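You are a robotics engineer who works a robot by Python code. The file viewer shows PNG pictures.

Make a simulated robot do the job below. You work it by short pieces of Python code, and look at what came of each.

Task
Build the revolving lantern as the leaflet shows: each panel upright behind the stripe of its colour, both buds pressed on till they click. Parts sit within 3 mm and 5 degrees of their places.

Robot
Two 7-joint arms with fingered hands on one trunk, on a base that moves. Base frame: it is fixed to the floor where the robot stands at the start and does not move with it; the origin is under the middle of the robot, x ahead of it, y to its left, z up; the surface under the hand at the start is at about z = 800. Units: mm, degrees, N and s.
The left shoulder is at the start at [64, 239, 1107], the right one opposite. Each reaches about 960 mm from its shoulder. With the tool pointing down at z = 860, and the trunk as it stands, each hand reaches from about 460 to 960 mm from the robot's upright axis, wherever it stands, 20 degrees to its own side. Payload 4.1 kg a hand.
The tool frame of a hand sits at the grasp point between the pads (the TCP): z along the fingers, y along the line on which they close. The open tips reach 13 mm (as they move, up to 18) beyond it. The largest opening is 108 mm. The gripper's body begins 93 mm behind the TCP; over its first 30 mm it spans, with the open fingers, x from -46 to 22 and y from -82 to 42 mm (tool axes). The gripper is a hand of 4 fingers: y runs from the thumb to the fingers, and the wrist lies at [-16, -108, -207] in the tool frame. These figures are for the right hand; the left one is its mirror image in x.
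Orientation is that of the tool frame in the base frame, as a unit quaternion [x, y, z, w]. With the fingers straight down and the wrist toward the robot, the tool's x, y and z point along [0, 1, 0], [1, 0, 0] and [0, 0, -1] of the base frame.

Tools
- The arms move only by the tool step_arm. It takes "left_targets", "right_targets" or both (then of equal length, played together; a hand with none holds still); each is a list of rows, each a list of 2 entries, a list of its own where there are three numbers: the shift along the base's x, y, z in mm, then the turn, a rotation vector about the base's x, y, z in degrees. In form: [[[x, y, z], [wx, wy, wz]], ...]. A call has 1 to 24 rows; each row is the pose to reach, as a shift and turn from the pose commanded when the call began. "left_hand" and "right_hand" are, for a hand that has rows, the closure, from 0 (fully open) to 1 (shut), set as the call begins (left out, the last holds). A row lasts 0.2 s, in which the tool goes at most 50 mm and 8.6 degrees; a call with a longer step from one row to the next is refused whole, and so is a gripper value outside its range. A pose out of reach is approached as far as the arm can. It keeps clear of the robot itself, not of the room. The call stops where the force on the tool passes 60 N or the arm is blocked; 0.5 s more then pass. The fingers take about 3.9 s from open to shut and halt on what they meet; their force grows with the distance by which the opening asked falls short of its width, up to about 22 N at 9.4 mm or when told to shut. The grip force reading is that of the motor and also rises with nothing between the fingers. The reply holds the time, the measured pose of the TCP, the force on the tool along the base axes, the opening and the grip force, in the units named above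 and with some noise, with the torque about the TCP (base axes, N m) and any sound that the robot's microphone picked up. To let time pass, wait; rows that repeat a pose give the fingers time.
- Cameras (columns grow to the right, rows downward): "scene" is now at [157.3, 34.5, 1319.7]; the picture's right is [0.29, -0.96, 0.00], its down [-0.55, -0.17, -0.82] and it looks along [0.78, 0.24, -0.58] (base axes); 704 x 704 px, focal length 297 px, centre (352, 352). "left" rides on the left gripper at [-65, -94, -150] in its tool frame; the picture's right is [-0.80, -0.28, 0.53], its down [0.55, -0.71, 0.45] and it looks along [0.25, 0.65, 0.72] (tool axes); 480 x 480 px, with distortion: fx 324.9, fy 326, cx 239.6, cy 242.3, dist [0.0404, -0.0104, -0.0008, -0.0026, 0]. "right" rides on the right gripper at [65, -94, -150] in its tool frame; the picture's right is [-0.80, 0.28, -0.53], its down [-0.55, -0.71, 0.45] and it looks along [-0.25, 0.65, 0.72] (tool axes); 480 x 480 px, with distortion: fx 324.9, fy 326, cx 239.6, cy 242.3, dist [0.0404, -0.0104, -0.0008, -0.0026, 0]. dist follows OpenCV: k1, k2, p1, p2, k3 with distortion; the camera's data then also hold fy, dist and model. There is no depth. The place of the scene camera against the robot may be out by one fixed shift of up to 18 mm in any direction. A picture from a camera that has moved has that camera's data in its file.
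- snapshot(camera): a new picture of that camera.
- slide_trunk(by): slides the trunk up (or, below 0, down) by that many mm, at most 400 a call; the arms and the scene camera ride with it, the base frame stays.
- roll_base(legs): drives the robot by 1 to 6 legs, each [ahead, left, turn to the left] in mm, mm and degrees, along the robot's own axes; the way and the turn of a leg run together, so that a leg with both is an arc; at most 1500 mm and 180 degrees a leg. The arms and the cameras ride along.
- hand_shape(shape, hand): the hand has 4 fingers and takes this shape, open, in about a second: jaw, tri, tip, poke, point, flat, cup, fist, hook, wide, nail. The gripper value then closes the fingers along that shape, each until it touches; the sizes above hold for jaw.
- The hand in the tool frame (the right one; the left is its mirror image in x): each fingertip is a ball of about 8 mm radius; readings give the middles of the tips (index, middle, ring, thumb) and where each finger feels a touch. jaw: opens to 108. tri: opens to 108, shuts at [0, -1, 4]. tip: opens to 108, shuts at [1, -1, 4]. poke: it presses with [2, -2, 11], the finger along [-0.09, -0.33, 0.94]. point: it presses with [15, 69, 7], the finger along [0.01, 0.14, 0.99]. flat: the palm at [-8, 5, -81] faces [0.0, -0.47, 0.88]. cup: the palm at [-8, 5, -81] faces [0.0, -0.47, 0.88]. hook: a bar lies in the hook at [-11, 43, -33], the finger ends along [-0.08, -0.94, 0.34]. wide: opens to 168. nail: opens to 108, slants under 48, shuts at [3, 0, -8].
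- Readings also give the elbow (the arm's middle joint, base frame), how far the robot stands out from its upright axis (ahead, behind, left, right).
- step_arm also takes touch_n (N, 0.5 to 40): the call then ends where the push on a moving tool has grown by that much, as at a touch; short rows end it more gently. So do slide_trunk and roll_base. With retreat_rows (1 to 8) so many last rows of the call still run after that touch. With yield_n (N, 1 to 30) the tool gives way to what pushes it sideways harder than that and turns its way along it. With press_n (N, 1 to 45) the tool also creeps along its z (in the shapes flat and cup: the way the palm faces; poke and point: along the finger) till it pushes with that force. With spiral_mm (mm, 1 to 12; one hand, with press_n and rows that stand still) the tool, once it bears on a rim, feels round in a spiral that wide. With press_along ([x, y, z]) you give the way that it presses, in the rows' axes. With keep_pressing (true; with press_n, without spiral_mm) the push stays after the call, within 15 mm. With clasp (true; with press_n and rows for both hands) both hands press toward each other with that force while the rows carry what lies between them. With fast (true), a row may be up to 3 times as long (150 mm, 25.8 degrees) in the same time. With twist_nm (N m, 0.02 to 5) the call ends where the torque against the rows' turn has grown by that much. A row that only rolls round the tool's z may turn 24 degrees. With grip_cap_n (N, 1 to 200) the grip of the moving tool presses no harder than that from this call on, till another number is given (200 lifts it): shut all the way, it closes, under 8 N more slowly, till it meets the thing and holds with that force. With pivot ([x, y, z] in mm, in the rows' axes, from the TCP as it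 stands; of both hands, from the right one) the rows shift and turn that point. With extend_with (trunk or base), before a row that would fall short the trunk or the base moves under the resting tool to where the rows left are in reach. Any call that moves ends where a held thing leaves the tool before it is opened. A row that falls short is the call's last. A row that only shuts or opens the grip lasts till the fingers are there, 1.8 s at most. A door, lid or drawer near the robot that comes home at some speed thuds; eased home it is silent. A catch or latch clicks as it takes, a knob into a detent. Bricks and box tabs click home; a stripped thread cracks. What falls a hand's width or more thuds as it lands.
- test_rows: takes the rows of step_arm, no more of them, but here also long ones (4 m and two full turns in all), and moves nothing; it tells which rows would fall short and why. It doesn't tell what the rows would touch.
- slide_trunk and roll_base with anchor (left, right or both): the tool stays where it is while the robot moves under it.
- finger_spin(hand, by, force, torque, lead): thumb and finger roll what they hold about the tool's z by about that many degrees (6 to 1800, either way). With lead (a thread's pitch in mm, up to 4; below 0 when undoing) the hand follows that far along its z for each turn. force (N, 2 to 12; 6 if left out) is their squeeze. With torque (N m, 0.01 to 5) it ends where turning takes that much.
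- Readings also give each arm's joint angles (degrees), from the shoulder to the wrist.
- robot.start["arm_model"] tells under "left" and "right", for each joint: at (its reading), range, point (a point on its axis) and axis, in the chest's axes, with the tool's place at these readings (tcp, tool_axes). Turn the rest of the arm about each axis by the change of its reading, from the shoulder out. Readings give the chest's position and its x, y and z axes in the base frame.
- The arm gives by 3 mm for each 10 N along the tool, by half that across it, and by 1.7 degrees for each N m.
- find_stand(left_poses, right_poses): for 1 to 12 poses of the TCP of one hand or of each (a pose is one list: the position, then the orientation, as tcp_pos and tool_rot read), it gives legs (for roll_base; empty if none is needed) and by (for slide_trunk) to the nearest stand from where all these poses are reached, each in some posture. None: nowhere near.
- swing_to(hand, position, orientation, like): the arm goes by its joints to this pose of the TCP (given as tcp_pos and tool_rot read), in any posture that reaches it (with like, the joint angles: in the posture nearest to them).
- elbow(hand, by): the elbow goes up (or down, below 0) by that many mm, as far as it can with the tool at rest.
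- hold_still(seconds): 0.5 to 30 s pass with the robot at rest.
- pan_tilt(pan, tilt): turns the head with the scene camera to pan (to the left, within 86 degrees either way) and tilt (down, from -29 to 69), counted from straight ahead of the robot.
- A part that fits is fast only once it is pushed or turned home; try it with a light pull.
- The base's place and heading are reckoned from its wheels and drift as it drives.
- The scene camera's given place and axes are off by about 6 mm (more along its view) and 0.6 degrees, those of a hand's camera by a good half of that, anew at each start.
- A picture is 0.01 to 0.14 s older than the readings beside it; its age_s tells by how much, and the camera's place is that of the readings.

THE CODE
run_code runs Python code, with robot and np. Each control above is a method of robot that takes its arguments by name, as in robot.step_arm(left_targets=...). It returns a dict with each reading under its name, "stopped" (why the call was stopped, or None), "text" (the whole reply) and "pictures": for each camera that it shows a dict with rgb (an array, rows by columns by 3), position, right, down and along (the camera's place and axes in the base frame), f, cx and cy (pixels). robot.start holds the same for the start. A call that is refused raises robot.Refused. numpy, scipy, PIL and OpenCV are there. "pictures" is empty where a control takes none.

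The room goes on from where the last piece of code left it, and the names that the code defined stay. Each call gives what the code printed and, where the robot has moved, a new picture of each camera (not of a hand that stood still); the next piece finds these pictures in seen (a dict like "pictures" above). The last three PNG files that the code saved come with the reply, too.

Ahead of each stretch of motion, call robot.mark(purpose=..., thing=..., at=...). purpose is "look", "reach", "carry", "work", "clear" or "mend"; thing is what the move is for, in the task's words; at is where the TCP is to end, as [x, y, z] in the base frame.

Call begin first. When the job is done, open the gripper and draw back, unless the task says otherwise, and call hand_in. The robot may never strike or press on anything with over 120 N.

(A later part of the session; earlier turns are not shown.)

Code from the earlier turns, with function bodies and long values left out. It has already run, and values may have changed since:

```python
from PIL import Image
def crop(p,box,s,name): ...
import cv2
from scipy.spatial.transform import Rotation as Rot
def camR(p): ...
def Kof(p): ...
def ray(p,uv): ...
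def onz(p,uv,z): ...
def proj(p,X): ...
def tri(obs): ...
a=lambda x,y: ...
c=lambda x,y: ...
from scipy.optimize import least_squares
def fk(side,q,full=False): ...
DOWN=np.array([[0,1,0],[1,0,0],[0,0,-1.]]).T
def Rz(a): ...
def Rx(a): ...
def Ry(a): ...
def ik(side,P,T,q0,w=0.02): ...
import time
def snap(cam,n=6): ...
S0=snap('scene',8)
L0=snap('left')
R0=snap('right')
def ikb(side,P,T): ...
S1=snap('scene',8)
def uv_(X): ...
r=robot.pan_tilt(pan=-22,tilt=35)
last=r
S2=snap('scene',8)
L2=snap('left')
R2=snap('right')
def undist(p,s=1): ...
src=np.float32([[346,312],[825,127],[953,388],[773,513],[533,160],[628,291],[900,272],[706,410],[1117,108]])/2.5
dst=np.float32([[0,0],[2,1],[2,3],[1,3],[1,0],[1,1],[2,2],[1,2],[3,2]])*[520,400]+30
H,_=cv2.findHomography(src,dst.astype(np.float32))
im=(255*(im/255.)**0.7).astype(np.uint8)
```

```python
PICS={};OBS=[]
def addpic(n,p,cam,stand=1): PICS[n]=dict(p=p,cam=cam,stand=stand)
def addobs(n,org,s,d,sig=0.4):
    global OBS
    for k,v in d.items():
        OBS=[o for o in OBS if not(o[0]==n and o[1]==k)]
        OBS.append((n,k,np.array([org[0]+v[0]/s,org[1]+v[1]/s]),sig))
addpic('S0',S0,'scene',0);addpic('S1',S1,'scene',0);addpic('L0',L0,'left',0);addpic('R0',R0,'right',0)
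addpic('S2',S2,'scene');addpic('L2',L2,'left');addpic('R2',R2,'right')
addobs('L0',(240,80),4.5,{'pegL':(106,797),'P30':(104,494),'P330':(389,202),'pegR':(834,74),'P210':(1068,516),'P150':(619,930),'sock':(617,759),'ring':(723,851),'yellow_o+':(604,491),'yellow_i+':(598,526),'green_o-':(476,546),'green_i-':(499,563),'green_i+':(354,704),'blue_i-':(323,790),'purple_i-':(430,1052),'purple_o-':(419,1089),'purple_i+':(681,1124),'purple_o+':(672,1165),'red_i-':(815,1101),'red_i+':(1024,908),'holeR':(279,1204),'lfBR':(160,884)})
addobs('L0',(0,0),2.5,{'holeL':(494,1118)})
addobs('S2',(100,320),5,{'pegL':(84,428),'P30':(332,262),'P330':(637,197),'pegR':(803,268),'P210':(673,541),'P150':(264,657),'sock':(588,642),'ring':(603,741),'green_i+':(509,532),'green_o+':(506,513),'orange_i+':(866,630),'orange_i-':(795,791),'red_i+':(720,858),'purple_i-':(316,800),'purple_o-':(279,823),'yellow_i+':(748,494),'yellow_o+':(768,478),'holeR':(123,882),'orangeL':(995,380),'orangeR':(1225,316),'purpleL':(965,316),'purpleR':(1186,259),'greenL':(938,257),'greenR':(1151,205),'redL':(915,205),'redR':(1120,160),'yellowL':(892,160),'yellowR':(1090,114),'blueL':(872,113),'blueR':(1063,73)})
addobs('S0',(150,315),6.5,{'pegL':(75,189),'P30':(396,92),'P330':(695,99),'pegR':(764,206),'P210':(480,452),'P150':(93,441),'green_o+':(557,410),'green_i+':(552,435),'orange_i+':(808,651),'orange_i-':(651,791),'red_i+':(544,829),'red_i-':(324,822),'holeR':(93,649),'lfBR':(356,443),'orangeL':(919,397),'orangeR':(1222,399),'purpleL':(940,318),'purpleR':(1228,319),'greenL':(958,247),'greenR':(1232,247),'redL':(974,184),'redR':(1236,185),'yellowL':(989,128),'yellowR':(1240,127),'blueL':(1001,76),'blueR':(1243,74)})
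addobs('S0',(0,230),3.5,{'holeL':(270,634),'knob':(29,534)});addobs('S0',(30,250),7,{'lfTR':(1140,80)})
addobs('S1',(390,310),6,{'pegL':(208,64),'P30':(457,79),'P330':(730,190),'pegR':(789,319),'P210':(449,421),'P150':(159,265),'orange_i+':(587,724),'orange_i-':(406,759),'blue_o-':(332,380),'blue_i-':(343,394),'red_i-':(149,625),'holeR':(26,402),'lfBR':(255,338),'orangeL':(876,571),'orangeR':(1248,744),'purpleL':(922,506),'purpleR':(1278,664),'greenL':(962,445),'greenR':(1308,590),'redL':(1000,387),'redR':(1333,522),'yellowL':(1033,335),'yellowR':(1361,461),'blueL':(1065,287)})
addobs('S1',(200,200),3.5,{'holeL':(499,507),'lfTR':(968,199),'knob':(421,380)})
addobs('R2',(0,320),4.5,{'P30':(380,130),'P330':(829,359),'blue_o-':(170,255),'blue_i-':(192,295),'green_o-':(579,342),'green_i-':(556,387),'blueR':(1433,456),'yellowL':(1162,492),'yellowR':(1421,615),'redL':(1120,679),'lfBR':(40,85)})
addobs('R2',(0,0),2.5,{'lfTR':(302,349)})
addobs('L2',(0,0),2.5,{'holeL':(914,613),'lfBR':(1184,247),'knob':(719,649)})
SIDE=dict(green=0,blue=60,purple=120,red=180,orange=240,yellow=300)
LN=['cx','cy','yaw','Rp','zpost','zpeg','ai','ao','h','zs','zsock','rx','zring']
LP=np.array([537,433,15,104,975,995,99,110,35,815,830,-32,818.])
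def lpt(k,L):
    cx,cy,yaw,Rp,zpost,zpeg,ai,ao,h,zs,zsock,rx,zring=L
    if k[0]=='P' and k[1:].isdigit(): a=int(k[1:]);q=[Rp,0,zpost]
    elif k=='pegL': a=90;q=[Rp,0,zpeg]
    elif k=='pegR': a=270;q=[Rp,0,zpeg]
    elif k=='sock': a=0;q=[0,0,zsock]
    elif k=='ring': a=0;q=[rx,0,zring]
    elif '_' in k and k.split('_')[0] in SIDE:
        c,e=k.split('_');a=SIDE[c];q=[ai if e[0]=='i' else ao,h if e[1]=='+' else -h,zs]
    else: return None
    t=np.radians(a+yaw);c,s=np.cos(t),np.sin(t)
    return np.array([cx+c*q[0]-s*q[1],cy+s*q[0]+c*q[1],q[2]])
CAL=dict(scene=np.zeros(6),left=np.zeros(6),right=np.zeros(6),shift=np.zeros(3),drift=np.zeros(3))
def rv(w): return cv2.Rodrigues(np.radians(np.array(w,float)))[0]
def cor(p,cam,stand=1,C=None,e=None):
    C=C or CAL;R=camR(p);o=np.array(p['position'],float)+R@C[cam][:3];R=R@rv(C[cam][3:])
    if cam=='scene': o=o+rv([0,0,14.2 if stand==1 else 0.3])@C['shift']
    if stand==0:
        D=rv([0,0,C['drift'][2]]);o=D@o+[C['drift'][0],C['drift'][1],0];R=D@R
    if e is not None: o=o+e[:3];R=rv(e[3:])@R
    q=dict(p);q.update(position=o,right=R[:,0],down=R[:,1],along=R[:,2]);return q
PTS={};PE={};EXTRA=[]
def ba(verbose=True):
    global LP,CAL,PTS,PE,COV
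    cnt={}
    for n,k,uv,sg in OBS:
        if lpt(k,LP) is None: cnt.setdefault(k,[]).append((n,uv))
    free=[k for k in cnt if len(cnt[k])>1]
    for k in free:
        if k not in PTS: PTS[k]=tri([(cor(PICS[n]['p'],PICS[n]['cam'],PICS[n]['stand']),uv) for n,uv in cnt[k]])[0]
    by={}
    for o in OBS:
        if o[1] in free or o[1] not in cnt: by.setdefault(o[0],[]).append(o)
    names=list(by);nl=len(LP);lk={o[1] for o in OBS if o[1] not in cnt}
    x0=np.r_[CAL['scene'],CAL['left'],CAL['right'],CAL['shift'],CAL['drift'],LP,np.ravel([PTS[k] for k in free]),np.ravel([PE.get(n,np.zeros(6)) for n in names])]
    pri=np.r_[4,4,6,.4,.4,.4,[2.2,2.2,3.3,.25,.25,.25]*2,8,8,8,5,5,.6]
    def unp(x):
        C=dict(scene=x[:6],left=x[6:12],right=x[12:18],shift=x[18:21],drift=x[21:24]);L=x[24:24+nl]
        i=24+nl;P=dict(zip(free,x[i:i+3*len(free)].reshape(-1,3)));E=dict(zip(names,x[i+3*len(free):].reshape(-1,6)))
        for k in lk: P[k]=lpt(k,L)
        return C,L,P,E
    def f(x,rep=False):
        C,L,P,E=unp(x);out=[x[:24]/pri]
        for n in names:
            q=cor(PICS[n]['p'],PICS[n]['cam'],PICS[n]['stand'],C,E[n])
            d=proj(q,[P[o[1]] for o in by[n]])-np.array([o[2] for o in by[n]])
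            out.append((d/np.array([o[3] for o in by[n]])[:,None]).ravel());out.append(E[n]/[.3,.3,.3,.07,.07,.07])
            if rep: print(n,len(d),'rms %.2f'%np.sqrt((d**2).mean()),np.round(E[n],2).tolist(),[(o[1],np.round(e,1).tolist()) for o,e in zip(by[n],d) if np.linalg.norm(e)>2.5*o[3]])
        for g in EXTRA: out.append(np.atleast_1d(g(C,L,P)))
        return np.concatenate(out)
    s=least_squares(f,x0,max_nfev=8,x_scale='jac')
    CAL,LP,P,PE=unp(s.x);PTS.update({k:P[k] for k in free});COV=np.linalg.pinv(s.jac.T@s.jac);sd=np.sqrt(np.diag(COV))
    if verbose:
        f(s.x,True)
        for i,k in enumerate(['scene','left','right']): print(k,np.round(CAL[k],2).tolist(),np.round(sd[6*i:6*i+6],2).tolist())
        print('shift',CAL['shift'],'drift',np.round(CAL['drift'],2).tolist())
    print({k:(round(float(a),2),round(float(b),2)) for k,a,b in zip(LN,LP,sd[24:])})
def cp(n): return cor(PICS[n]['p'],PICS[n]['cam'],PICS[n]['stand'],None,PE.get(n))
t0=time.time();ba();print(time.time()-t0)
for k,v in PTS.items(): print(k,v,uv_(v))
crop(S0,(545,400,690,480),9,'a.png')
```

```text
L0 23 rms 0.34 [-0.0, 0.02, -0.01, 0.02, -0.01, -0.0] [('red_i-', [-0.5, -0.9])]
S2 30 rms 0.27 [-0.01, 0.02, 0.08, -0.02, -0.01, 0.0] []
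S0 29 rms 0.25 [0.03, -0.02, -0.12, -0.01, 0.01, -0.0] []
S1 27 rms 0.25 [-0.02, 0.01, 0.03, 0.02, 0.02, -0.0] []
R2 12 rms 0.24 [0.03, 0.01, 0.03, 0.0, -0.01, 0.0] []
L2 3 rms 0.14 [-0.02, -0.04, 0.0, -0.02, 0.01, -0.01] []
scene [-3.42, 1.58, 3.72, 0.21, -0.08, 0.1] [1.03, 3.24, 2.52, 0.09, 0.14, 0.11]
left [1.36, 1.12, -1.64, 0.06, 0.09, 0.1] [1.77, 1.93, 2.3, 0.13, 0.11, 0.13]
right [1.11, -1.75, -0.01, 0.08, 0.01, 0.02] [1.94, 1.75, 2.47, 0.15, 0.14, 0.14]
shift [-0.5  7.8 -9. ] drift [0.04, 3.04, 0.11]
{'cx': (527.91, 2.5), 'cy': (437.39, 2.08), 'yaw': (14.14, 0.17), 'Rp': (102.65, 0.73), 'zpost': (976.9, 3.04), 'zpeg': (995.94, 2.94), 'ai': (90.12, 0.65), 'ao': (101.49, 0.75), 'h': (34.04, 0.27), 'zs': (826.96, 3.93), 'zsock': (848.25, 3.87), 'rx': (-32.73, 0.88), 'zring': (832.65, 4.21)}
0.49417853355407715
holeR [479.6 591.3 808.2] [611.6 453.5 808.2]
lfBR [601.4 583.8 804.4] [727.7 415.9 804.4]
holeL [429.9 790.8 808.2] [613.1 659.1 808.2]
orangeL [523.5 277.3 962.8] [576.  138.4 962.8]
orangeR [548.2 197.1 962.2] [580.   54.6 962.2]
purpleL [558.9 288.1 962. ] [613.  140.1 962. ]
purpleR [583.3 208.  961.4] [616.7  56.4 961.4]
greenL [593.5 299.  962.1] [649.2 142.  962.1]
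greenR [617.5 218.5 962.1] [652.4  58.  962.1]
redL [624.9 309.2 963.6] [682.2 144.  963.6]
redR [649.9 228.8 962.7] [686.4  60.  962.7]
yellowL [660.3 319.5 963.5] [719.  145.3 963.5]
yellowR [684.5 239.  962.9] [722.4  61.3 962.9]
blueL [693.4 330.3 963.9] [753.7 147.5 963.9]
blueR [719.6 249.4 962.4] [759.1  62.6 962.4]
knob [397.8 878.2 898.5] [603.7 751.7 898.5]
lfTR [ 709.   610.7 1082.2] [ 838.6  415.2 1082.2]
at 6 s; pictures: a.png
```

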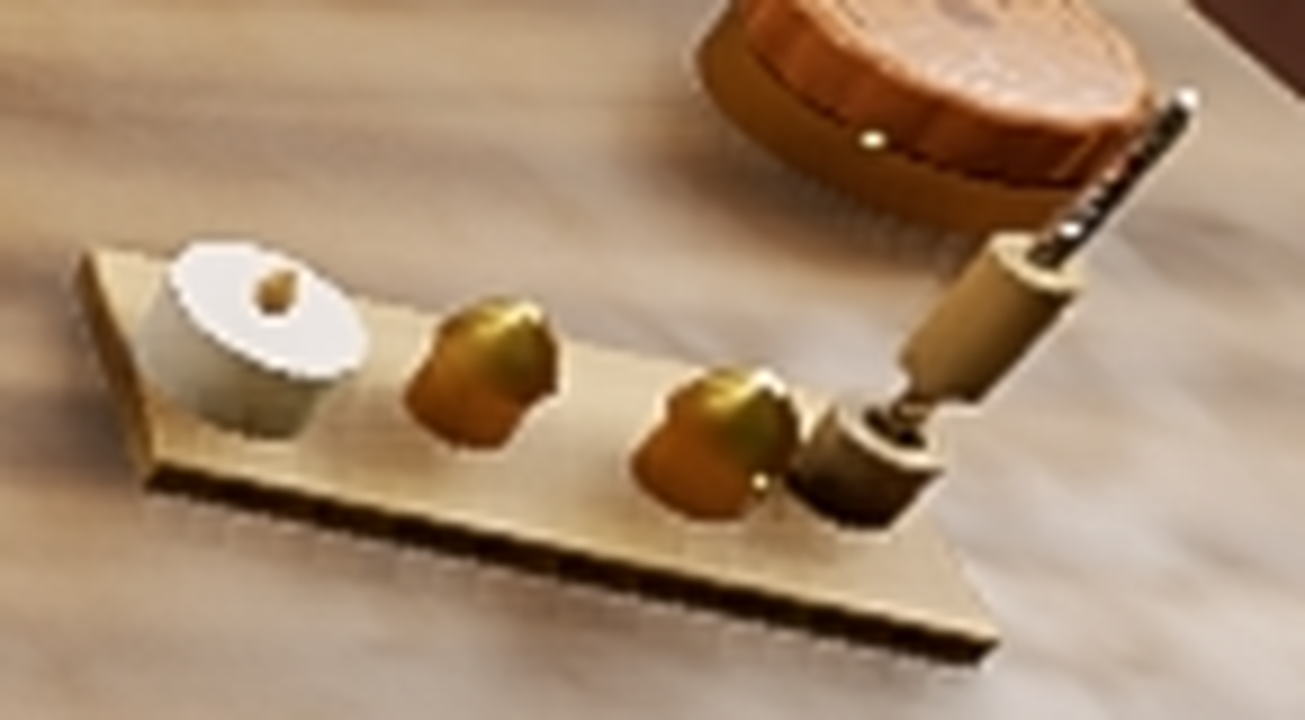

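```python
c0=cp('S0');g=lambda x,y:(545+x/9,400+y/9)
def zon(p,uv,xy):
    d=ray(p,uv);o=p['position'];t=np.dot(np.array(xy[:2])-o[:2],d[:2])/np.dot(d[:2],d[:2]);return o+t*d
for n,b,ups in [('spindle',(857,483),[(888,435),(950,365),(1033,262),(1186,100)]),('candle',(225,368),[(266,310),(288,272)]),('bud1',(462,405),[(525,310)]),('bud2',(692,472),[(762,378)])]:
    X=onz(c0,g(*b),811);print(n,X,uv_(X),[zon(c0,g(*u),X) for u in ups])
for u in [(88,250),(160,462),(997,638)]: print(uv_(onz(c0,g(*u),811)))
print(np.linalg.norm(onz(c0,g(168,275),830)-onz(c0,g(366,345),830)),np.linalg.norm(onz(c0,g(986,245),880)-onz(c0,g(1080,280),880)))
import pickle
def quat(T): return Rot.from_matrix(T).as_quat()
def pose(r,s): return np.array(r[s+'_tcp_pos'],float),Rot.from_quat(r[s+'_tool_rot']).as_matrix()
def ypr(T): return Rot.from_matrix(T@DOWN.T).as_euler('ZYX',degrees=True)
CMD={s:pose(last,s) for s in('left','right')}
def show(r,sides=('right',)):
    print('t',r.get('time_s'),'stopped:',r['stopped'])
    for s in sides:
        P,T=pose(r,s);print(s,P,'ypr',np.round(ypr(T),2).tolist(),'F',r[s+'_contact_force'],'Tq',np.round(r[s+'_ft_torque'],2).tolist(),'w',r[s+'_gripper_width'],'gf',r[s+'_finger_force'],'\n  tips',np.array(r[s+'_fingertips']).tolist(),'\n  q',r[s+'_joint angles'],'elbow',r[s+'_elbow'])
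    known=set(robot.start)
    for k,v in r.items():
        if k not in known: print('  ',k,':',v)
    print('  chest',r['chest position'],r['robot x, y, heading'])
from scipy.spatial.transform import Slerp
from scipy.ndimage import gaussian_filter1d
def path(P0,T0,wps,v=42,w=7.5,blend=0,ease=True,n=None):
    Ps=np.array([P0]+[np.array(x[0],float) for x in wps]);Ts=Rot.from_matrix([T0]+[x[1] for x in wps])
    d=np.maximum(np.linalg.norm(np.diff(Ps,axis=0),axis=1)/v,np.degrees((Ts[1:]*Ts[:-1].inv()).magnitude())/w)+1e-6
    s=np.r_[0,np.cumsum(d)];N=400;ss=np.linspace(0,s[-1],N)
    PP=np.stack([np.interp(ss,s,Ps[:,i]) for i in range(3)],1)
    if blend>0:
        sg=blend/v/s[-1]*N;ext=np.r_[2*PP[0]-PP[:0:-1],PP,2*PP[-1]-PP[-2::-1]]
        PP=gaussian_filter1d(ext,sg,axis=0)[N-1:2*N-1]
    n=n or max(1,int(np.ceil(s[-1]+(1.1 if ease and s[-1]>1.5 else 0))))
    wt=np.ones(n)
    if ease and n>2: wt[0]=.55;wt[-1]=.35
    u=np.clip(np.cumsum(wt)/wt.sum()*s[-1],0,s[-1])
    return [(np.array([np.interp(x,ss,PP[:,i]) for i in range(3)]),Slerp(s,Ts)(x).as_matrix()) for x in u]
def torows(side,ps):
    P0,T0=CMD[side];return [[(P-P0).tolist(),np.degrees(Rot.from_matrix(T@T0.T).as_rotvec()).tolist()] for P,T in ps]
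def play(paths,**kw):
    global last
    n=len(next(iter(paths.values())))
    for i in range(0,n,24):
        a={s+'_targets':torows(s,ps[i:i+24]) for s,ps in paths.items()}
        last=robot.step_arm(**a,**kw)
        for s,ps in paths.items(): CMD[s]=pose(last,s) if (last['stopped'] or 'press_n' in kw or 'yield_n' in kw) else ps[min(i+23,n-1)]
        if last['stopped']: break
    show(last,tuple(paths));return last
def go(side,wps,v=42,w=7.5,blend=0,hand=None,n=None,ease=True,**kw):
    if hand is not None: kw[side+'_hand']=hand
    return play({side:path(*CMD[side],wps,v,w,blend,ease,n)},**kw)
def test(side,wps): print(robot.test_rows(**{side+'_targets':torows(side,wps)})['text'])
def Y(a): return Rz(a)@DOWN
SP=onz(c0,g(857,483),811)
test('right',[([640,100,1120],Y(0)),([SP[0]-20,SP[1],1000],Y(-10)),([SP[0],SP[1],870],Y(-10)),([SP[0],SP[1],1070],Y(-10)),([528,437,1070],Y(14)),([528,437,880],Y(14))])
```

```text
spindle [ 669.7 -382.   811. ] [ 553.7 -536.6  811. ] [array([ 670.6, -381. ,  825.9]), array([ 670.6, -381. ,  849.1]), array([ 671.2, -380.2,  880.3]), array([ 670.5, -381. ,  927.8])]
candle [ 663.9 -259.4  811. ] [ 578.6 -416.4  811. ] [array([ 663.7, -259.8,  831.4]), array([ 663.9, -259.5,  843.6])]
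bud1 [ 668.1 -307.2  811. ] [ 570.7 -463.7  811. ] [array([ 668.6, -306.4,  842.3])]
bud2 [ 662.5 -348.9  811. ] [ 554.9 -502.7  811. ] [array([ 663.1, -348.2,  841.7])]
[ 612.2 -402.8  811. ]
[ 552.1 -388.3  811. ]
[ 516.3 -537.4  811. ]
37.59025474209514 14.557277390896536
every row is in reach
right fingertips at the last pose, as now bent (base frame): [[583.0, 458.0, 877.0], [589.0, 440.0, 877.0], [593.0, 423.0, 881.0], [469.0, 413.0, 879.0]]
at 6 s; pictures: scene
```

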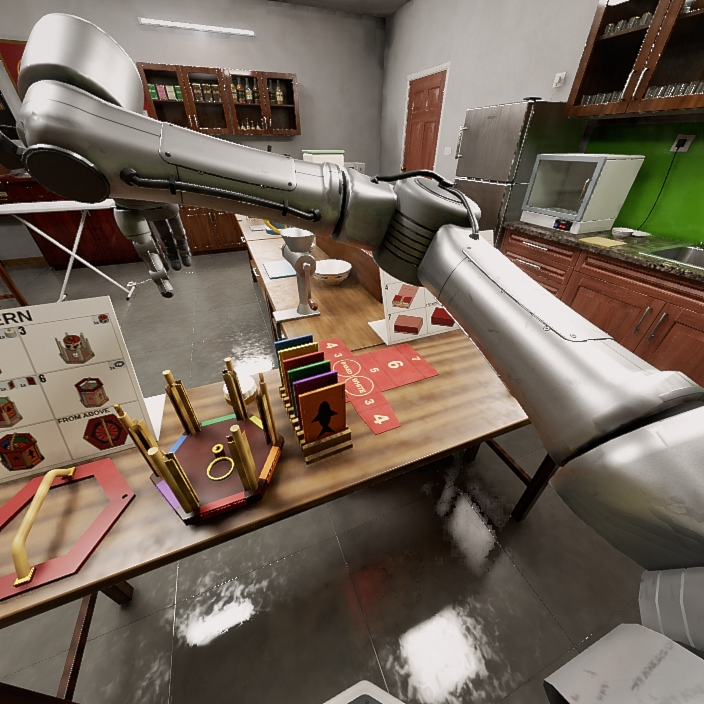

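```python
robot.mark(purpose="reach",thing="the candle",at=[664,-259,830])
last=robot.hand_shape(shape='tri',hand='right');show(last)
go('right',[([640,130,1085],Y(6)),([662,-259,935],Y(-5))],blend=60,hand=0.42)
R3=snap('right');S3=snap('scene',8)
crop(R3,(0,0,480,480),2.5,'a.png')
```

```text
t 6.6 stopped: None
right [ 623.4  463.2 1142.8] ypr [14.06, 0.09, -0.07] F [0.1, -0.2, -0.5] Tq [0.01, 0.01, -0.01] w 105.4 gf 0.0 
  tips [[10.2, 60.9, 4.2], [-9.9, 61.9, 3.9], [-26.7, -6.6, -54.7], [-6.8, -60.1, 1.6]] 
  q [100.5, 28.1, -59.7, 91.7, 66.3, -99.9, 79.6] elbow [501.6, 100.5, 1224.3]
  chest [-5.0, 230.8, 1105.6] [-5.7, 228.3, 14.2]
t 11.7 stopped: None
right [ 660.3 -260.7  936.2] ypr [-4.78, 0.0, 0.0] F [-0.3, -0.3, 0.3] Tq [0.0, 0.03, 0.03] w 62.0 gf 0.0 
  tips [[8.7, 39.3, 3.3], [-10.2, 38.4, 3.7], [-26.6, -6.7, -60.5], [-3.5, -38.7, 2.7]] 
  q [40.2, 112.6, -59.7, 112.3, 73.4, -37.1, 51.1] elbow [224.3, -329.0, 1239.7]
   right joints allow a turn about the tool's z of : [140.0, -190.0]
  chest [-6.7, 226.9, 1105.5] [-5.7, 228.3, 14.2]
at 12 s; pictures: scene, right, a.png
```

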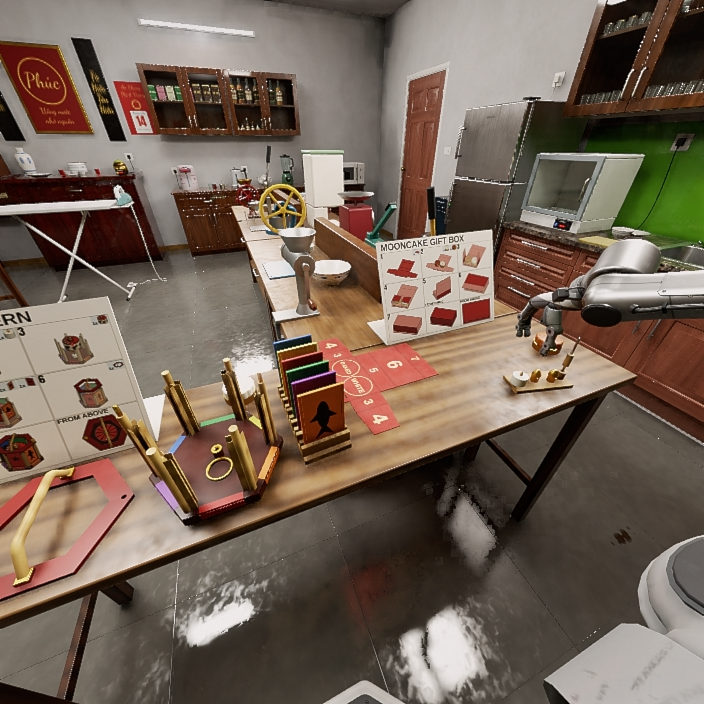

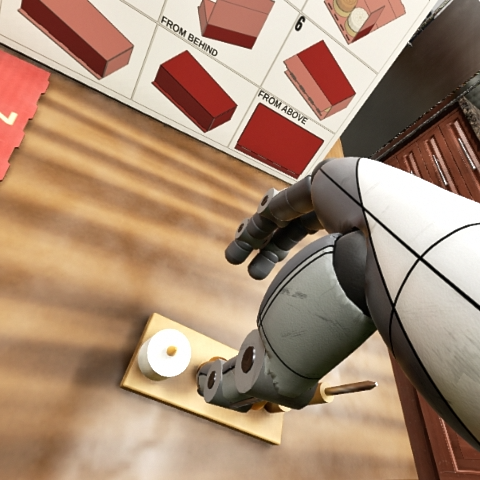

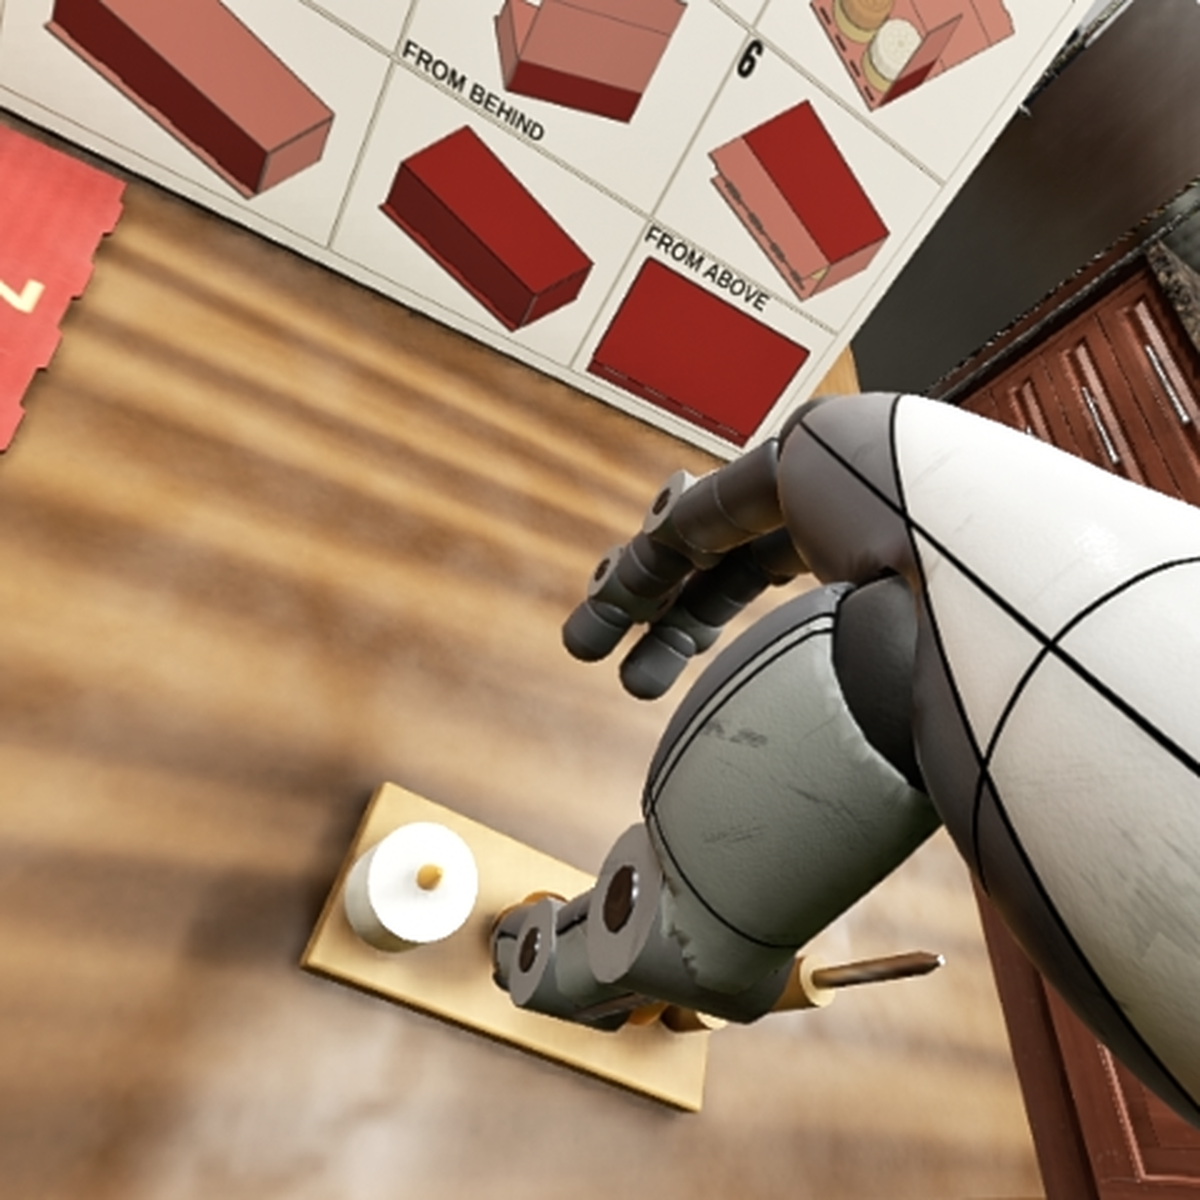

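```python
from PIL import ImageDraw
def circ(c,r,T=np.eye(3),n=40):
    t=np.linspace(0,2*np.pi,n);return np.array(c)+r*(np.outer(np.cos(t),T[:,0])+np.outer(np.sin(t),T[:,1]))
def ball(p,c,r):
    d=np.array(c)-p['position'];d/=np.linalg.norm(d);a=np.cross(d,[0.3,0.1,1]);a/=np.linalg.norm(a);return circ(c,r,np.array([a,np.cross(d,a),d]).T)
def over(p,box,s,name,lines=(),pts=(),gamma=1,col=(0,255,255)):
    rgb=p['rgb'] if gamma==1 else (255*(p['rgb']/255.)**gamma).astype(np.uint8)
    im=Image.fromarray(rgb).crop(box);im=im.resize((int(im.width*s),int(im.height*s)),Image.LANCZOS);d=ImageDraw.Draw(im)
    for L in lines:
        q=(proj(p,L)-box[:2])*s;d.line([tuple(x) for x in q],fill=col,width=1)
    for X in pts:
        x,y=(proj(p,X)[0]-box[:2])*s;d.line([x-5,y,x+5,y],fill=(255,0,255));d.line([x,y-5,x,y+5],fill=(255,0,255))
    im.save(name)
def tips(r,s):
    P,T=pose(r,s);return P+np.array(r[s+'_fingertips'])@T.T
addpic('R3',R3,'right');addpic('S3',S3,'scene');r3=last
P,T=pose(last,'right');print('cam in tool',T.T@(R3['position']-P),np.round(T.T@camR(R3),4).T.tolist())
for s in('left','right'):
    P,T=pose(robot.start,s);p=robot.start['pictures'][s];print('cam in tool',T.T@(p['position']-P),np.round(T.T@camR(p),4).T.tolist())
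over(R3,(110,220,390,460),5,'a.png',[ball(R3,c,8) for c in tips(last,'right')[[0,1,3]]])
crop(S3,(480,290,600,405),10,'b.png')
```

```text
cam in tool [  65.4  -93.4 -148.5] [[-0.7972, 0.2838, -0.5329], [-0.5504, -0.7048, 0.4478], [-0.2485, 0.6502, 0.718]]
cam in tool [ -67.3  -95.2 -151.4] [[-0.7989, -0.2825, 0.531], [0.5474, -0.7074, 0.4472], [0.2493, 0.6479, 0.7198]]
cam in tool [  66.   -92.6 -151.3] [[-0.7977, 0.2833, -0.5325], [-0.5496, -0.7055, 0.4478], [-0.2488, 0.6497, 0.7183]]
at 12 s; pictures: a.png, b.png
```

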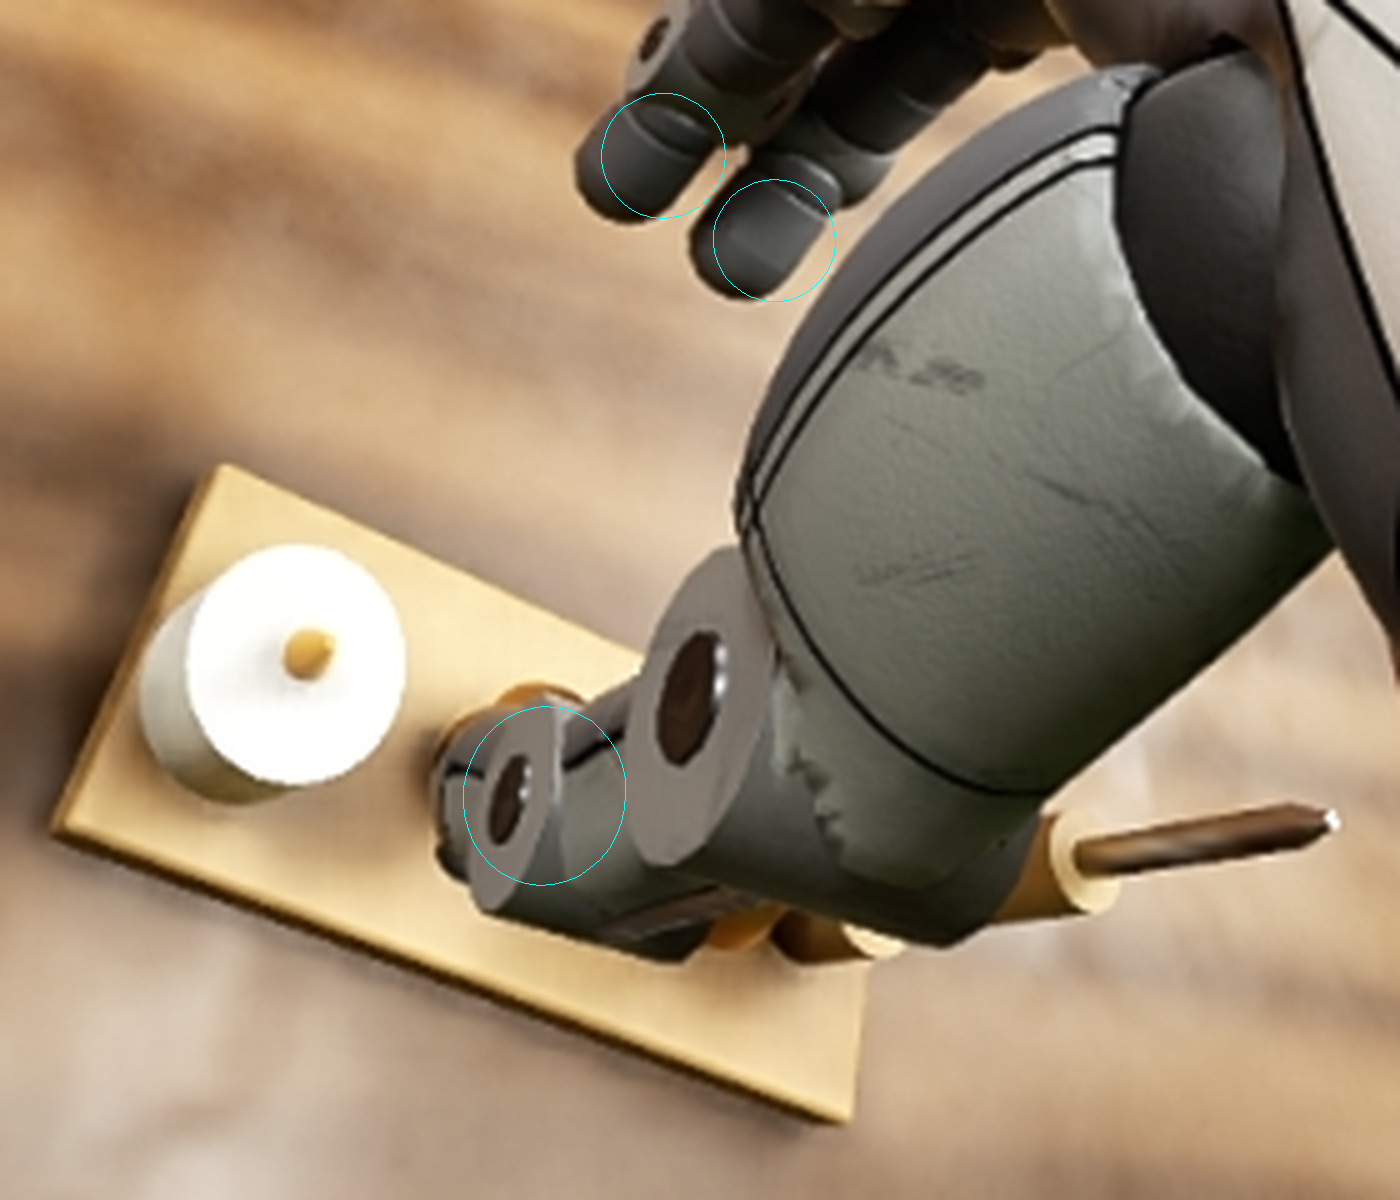

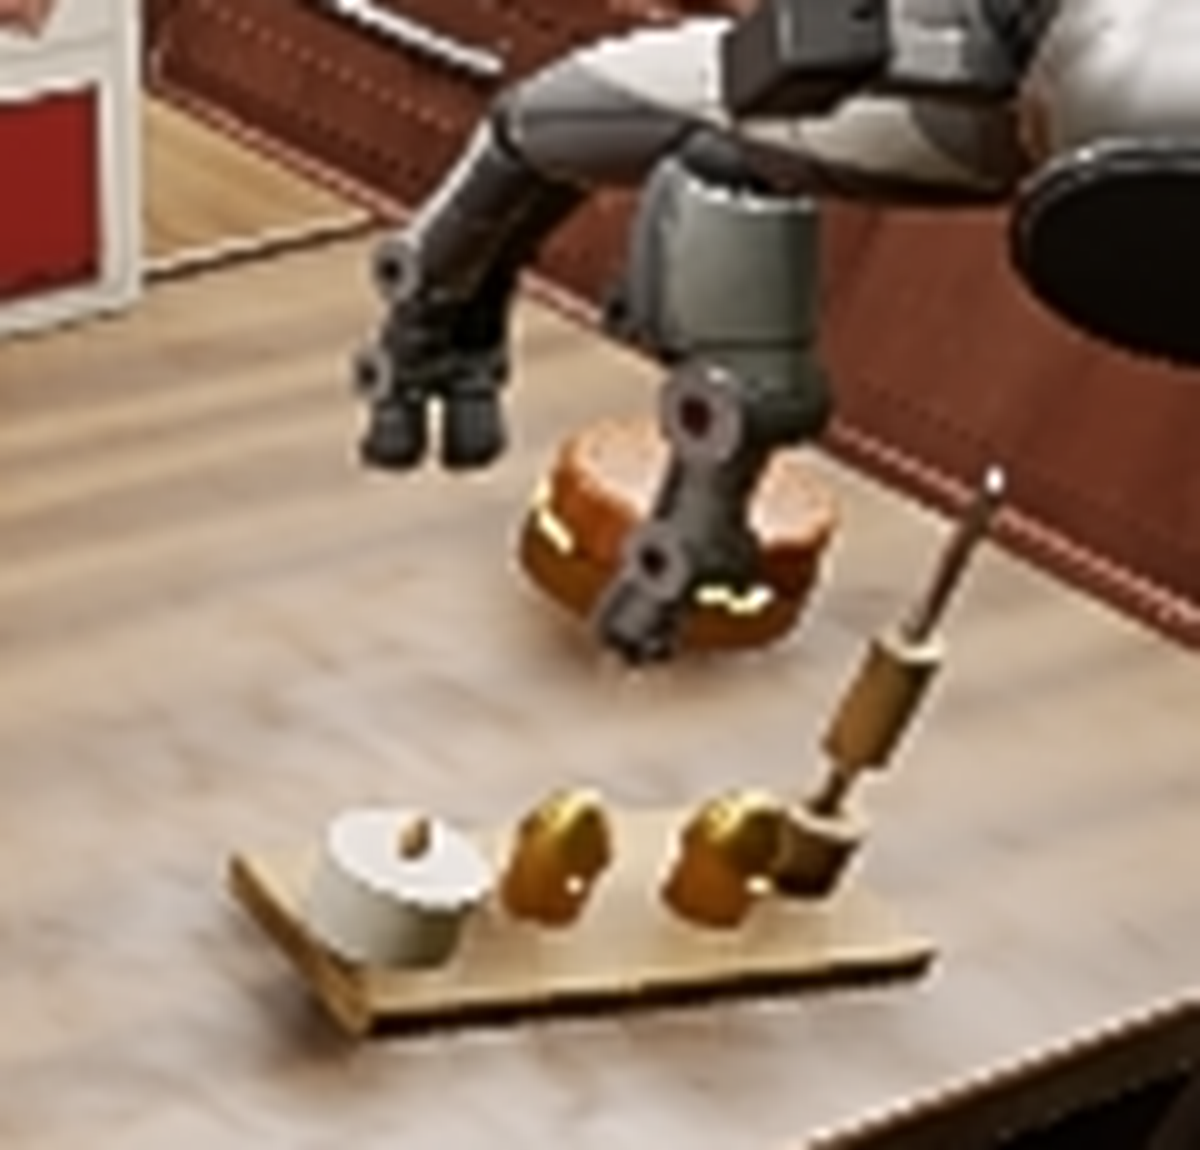

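```python
print({k:v['position'] for k,v in last['pictures'].items()},R3['position'],R3['sd'],seen['right']['position'] if 'right' in seen else None,snap('right',1)['position'])
print(S2['position'],S3['position'],R2['position'],Y(14.06).T@(R2['position']-[623.4,463.2,1142.8]),Y(14.1).T@(L2['position']-[260.3,847.1,1091.2]))
addobs('R3',(110,220),5,{'candle0':(296,665),'sleeve0':(1086,861),'sptip0':(1337,819),'bdA':(225,464),'bdB':(66,824),'bdC':(854,1120)})
addobs('S3',(480,290),10,{'candle0':(408,858),'sleeve0':(910,642),'sptip0':(995,476),'bdA':(238,855),'bdB':(374,1012),'bdC':(935,950),'bud1':(590,795),'bud2':(757,797)})
addobs('S0',(545,400),9,{'candle0':(266,310),'sleeve0':(1033,262),'sptip0':(1188,97),'bdA':(88,250),'bdB':(160,462),'bdC':(997,638),'bud1':(532,305),'bud2':(768,372)})
addobs('S3',(100,320),5,{})
ba()
for k in ['candle0','sleeve0','sptip0','bdA','bdB','bdC','bud1','bud2']: print(k,PTS[k])
```

```text
{} [ 572.7 -187.7 1084.7] [0. 0. 0.] [ 572.7 -187.7 1084.7] [ 572.7 -187.7 1084.7]
[ 149.5  228.8 1319.9] [ 148.6  225.3 1320.1] [ 516.8  502.7 1293.2] [  64.2  -93.8 -150.4] [ -67.5  -94.  -150.4]
L0 23 rms 0.33 [-0.0, 0.03, -0.01, 0.01, -0.02, -0.01] [('red_i-', [-0.5, -0.9])]
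S2 30 rms 0.27 [0.01, 0.02, 0.07, -0.02, -0.01, 0.0] []
S0 37 rms 0.24 [0.04, -0.05, -0.09, -0.03, -0.01, -0.01] []
S1 27 rms 0.25 [-0.04, 0.02, 0.03, 0.03, 0.02, 0.01] []
R2 12 rms 0.25 [0.03, -0.03, 0.01, -0.01, -0.01, -0.01] []
L2 3 rms 0.14 [-0.03, -0.03, -0.01, -0.01, 0.02, -0.0] []
R3 6 rms 0.10 [0.01, 0.02, 0.02, 0.01, -0.0, 0.01] []
S3 8 rms 0.21 [-0.02, 0.01, -0.03, 0.02, 0.02, -0.01] []
scene [-3.19, 1.37, 4.16, 0.19, -0.02, 0.15] [0.99, 3.23, 2.5, 0.08, 0.12, 0.09]
left [0.7, 2.34, -1.22, 0.06, 0.11, 0.15] [1.69, 1.65, 2.25, 0.12, 0.11, 0.12]
right [2.14, -1.79, 0.81, 0.09, 0.02, 0.06] [1.78, 1.74, 2.39, 0.15, 0.13, 0.13]
shift [-3.3  6.5 -8.7] drift [0.03, 1.01, 0.1]
{'cx': (529.06, 2.31), 'cy': (436.2, 1.75), 'yaw': (14.08, 0.14), 'Rp': (103.41, 0.33), 'zpost': (974.42, 2.27), 'zpeg': (993.6, 2.24), 'ai': (90.81, 0.3), 'ao': (102.26, 0.37), 'h': (34.29, 0.15), 'zs': (823.31, 2.53), 'zsock': (844.76, 2.59), 'rx': (-32.98, 0.86), 'zring': (829.04, 2.98)}
candle0 [ 660.2 -263.7  832.2]
sleeve0 [ 664.6 -381.6  883.9]
sptip0 [ 665.4 -383.1  930.3]
bdA [ 696.1 -246.   806.2]
bdB [ 633.3 -245.6  806.7]
bdC [ 635.  -400.6  807.3]
bud1 [ 663.8 -310.1  845.6]
bud2 [ 656.9 -350.3  846.3]
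at 12 s; pictures: none, as the robot has not moved
```

```python
def sync(s): CMD[s]=pose(last,s)
def grip(side,c,cap=None,rows=1):
    kw={side+'_hand':c}
    if cap: kw['grip_cap_n']=cap
    return play({side:[CMD[side]]*rows},**kw)
sync('right');T=Y(-5)
tgt=PTS['candle0']-T@np.array([-0.8,0.85,0]);tgt[2]=828.5
go('right',[(tgt,T)],v=25,hand=0.47)
R4=snap('right');r4=last
P,T=pose(last,'right');print('cam in tool',T.T@(R4['position']-P))
c=cor(R4,'right')
over(c,(110,220,390,460),5,'a.png',[circ(PTS['candle0'],19)]+[ball(c,x,8) for x in tips(last,'right')[[0,1,3]]])
```

```text
t 13.3 stopped: None
right [ 659.9 -263.1  826.7] ypr [-5.11, 0.16, -0.01] F [-0.1, -0.3, 0.0] Tq [0.0, -0.01, 0.0] w 56.9 gf 0.0 
  tips [[8.5, 35.8, 3.7], [-9.2, 36.4, 4.3], [-26.6, -6.7, -60.5], [-4.1, -37.4, 3.6]] 
  q [31.3, 104.9, -64.7, 108.9, 51.9, -28.4, 67.3] elbow [253.9, -338.4, 1191.6]
   right joints allow a turn about the tool's z of : [140.0, -10.0]
  chest [-6.6, 226.9, 1105.5] [-5.7, 228.3, 14.2]
cam in tool [  64.9  -92.8 -150.8]
at 13 s; pictures: scene, right, a.png
```

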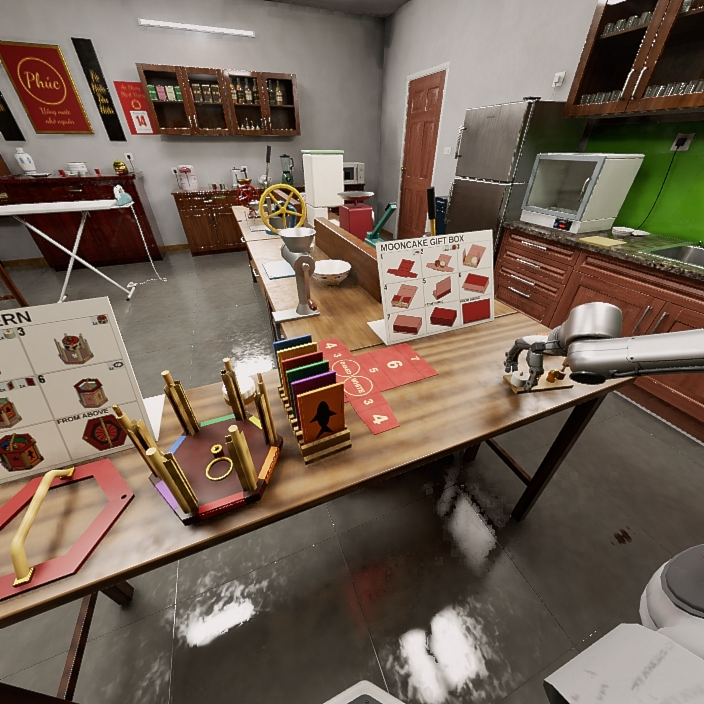

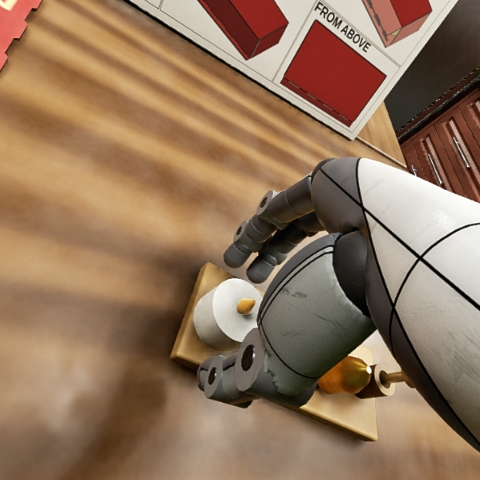

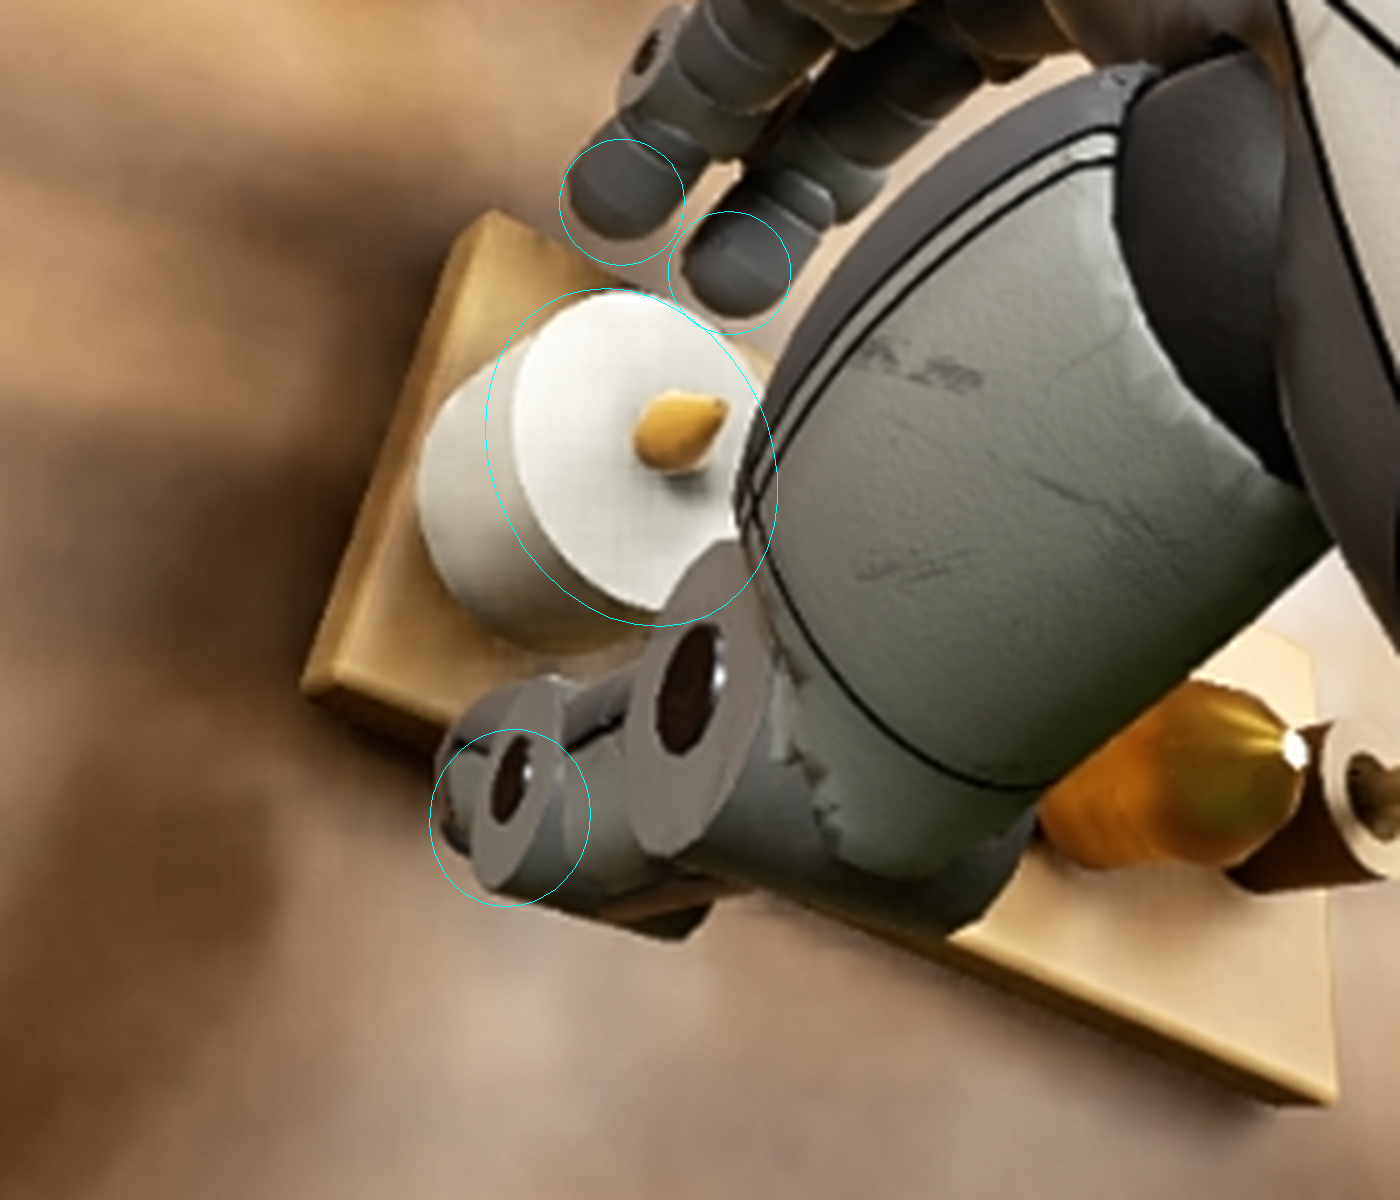

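```python
def fitc(p,org,s,pts,z,r=None):
    X=np.array([onz(p,(org[0]+x/s,org[1]+y/s),z) for x,y in pts])[:,:2]
    if r is None:
        o=least_squares(lambda a:np.linalg.norm(X-a[:2],axis=1)-a[2],np.r_[X.mean(0),10]);c=o.x
    else:
        o=least_squares(lambda a:np.linalg.norm(X-a[:2],axis=1)-r,X.mean(0));c=np.r_[o.x,r]
    C=np.array([c[0],c[1],z]);return C,round(c[2],2),(proj(p,C)[0]-org)*s,round(o.fun.std(),2)
addpic('R4',R4,'right')
f=fitc(cp('R4'),(110,220),5,[(512,425),(530,345),(580,300),(620,293),(680,310),(730,352),(525,500),(570,565),(620,600),(655,609)],832);print(f)
addobs('R4',(110,220),5,{'candle0':f[2],'bdA':(495,210),'bdB':(329,670),'bdC':(1338,1101),'bud2':(1302,747)},0.5)
ba()
for k in ['candle0','sleeve0','sptip0','bdA','bdB','bdC','bud1','bud2']: print(k,PTS[k])
grip('right',0.75,cap=8,rows=2)
R5=snap('right');r5=last
P,T=pose(last,'right');print('cam in tool',T.T@(R5['position']-P))
c=cor(R5,'right')
over(c,(160,240,300,420),7,'a.png',[circ(PTS['candle0'],18)]+[ball(c,x,8) for x in tips(last,'right')[[0,1,3]]])
```

```text
(array([ 661.6, -265.3,  832. ]), np.float64(17.92), array([651.3, 445.3]), np.float64(0.16))
L0 23 rms 0.33 [-0.0, 0.02, -0.01, 0.01, -0.02, -0.01] [('red_i-', [-0.5, -0.9])]
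S2 30 rms 0.27 [0.0, 0.03, 0.08, -0.02, -0.01, 0.01] []
S0 37 rms 0.25 [0.04, -0.03, -0.09, -0.02, -0.0, -0.0] []
S1 27 rms 0.25 [-0.04, 0.01, 0.02, 0.02, 0.03, 0.01] []
R2 12 rms 0.25 [0.07, -0.05, 0.04, -0.0, -0.01, -0.01] []
L2 3 rms 0.14 [-0.04, -0.03, -0.01, -0.02, 0.02, -0.0] []
R3 6 rms 0.16 [0.05, -0.07, 0.17, -0.02, -0.03, -0.03] []
S3 8 rms 0.22 [-0.02, -0.01, -0.02, 0.01, 0.01, -0.02] []
R4 5 rms 0.24 [-0.06, 0.12, -0.18, 0.02, 0.03, 0.05] []
scene [-3.33, 1.24, 4.31, 0.2, -0.07, 0.1] [0.99, 3.23, 2.5, 0.08, 0.11, 0.08]
left [1.08, 2.55, -1.93, 0.03, 0.09, 0.1] [1.68, 1.64, 2.22, 0.11, 0.1, 0.11]
right [2.2, -1.63, 0.54, 0.11, 0.03, -0.02] [1.78, 1.73, 2.38, 0.14, 0.12, 0.12]
shift [-3.9  5.2 -8.5] drift [0.73, 0.48, 0.12]
{'cx': (529.15, 2.31), 'cy': (435.62, 1.72), 'yaw': (14.16, 0.13), 'Rp': (103.52, 0.32), 'zpost': (974.34, 2.27), 'zpeg': (993.56, 2.24), 'ai': (90.9, 0.29), 'ao': (102.36, 0.36), 'h': (34.33, 0.15), 'zs': (823.09, 2.51), 'zsock': (844.56, 2.58), 'rx': (-33.02, 0.86), 'zring': (828.82, 2.97)}
candle0 [ 659.7 -263.7  834.5]
sleeve0 [ 664.1 -381.1  885.5]
sptip0 [ 665.  -382.7  931.6]
bdA [ 695.5 -246.3  808.4]
bdB [ 633.1 -245.8  808.1]
bdC [ 634.4 -400.   809.3]
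bud1 [ 663.4 -310.1  847.1]
bud2 [ 656.7 -350.3  847.5]
t 15.0 stopped: None
right [ 659.9 -263.   827. ] ypr [-5.27, 0.16, -0.01] F [0.0, 0.6, -1.3] Tq [0.01, 0.0, 0.0] w 28.9 gf 6.4 
  tips [[10.3, 22.5, 4.4], [-8.9, 22.7, 5.1], [-26.8, -7.0, -67.1], [-0.8, -23.9, 3.5]] 
  q [31.3, 104.9, -64.6, 108.9, 51.9, -28.5, 67.3] elbow [253.9, -338.4, 1191.6]
   left_mean force : [-0.11, 0.03, -0.2]
   right_mean force : [0.05, -0.03, 0.07]
   right_touch : [[7.8, 16.3, 3.8], [-6.0, 16.3, 4.6], None, [-2.2, -17.5, 3.4]]
   right joints allow a turn about the tool's z of : [140.0, -10.0]
  chest [-6.6, 226.9, 1105.5] [-5.7, 228.3, 14.2]
cam in tool [  64.6  -93.1 -150.9]
at 15 s; pictures: scene, right, a.png
```

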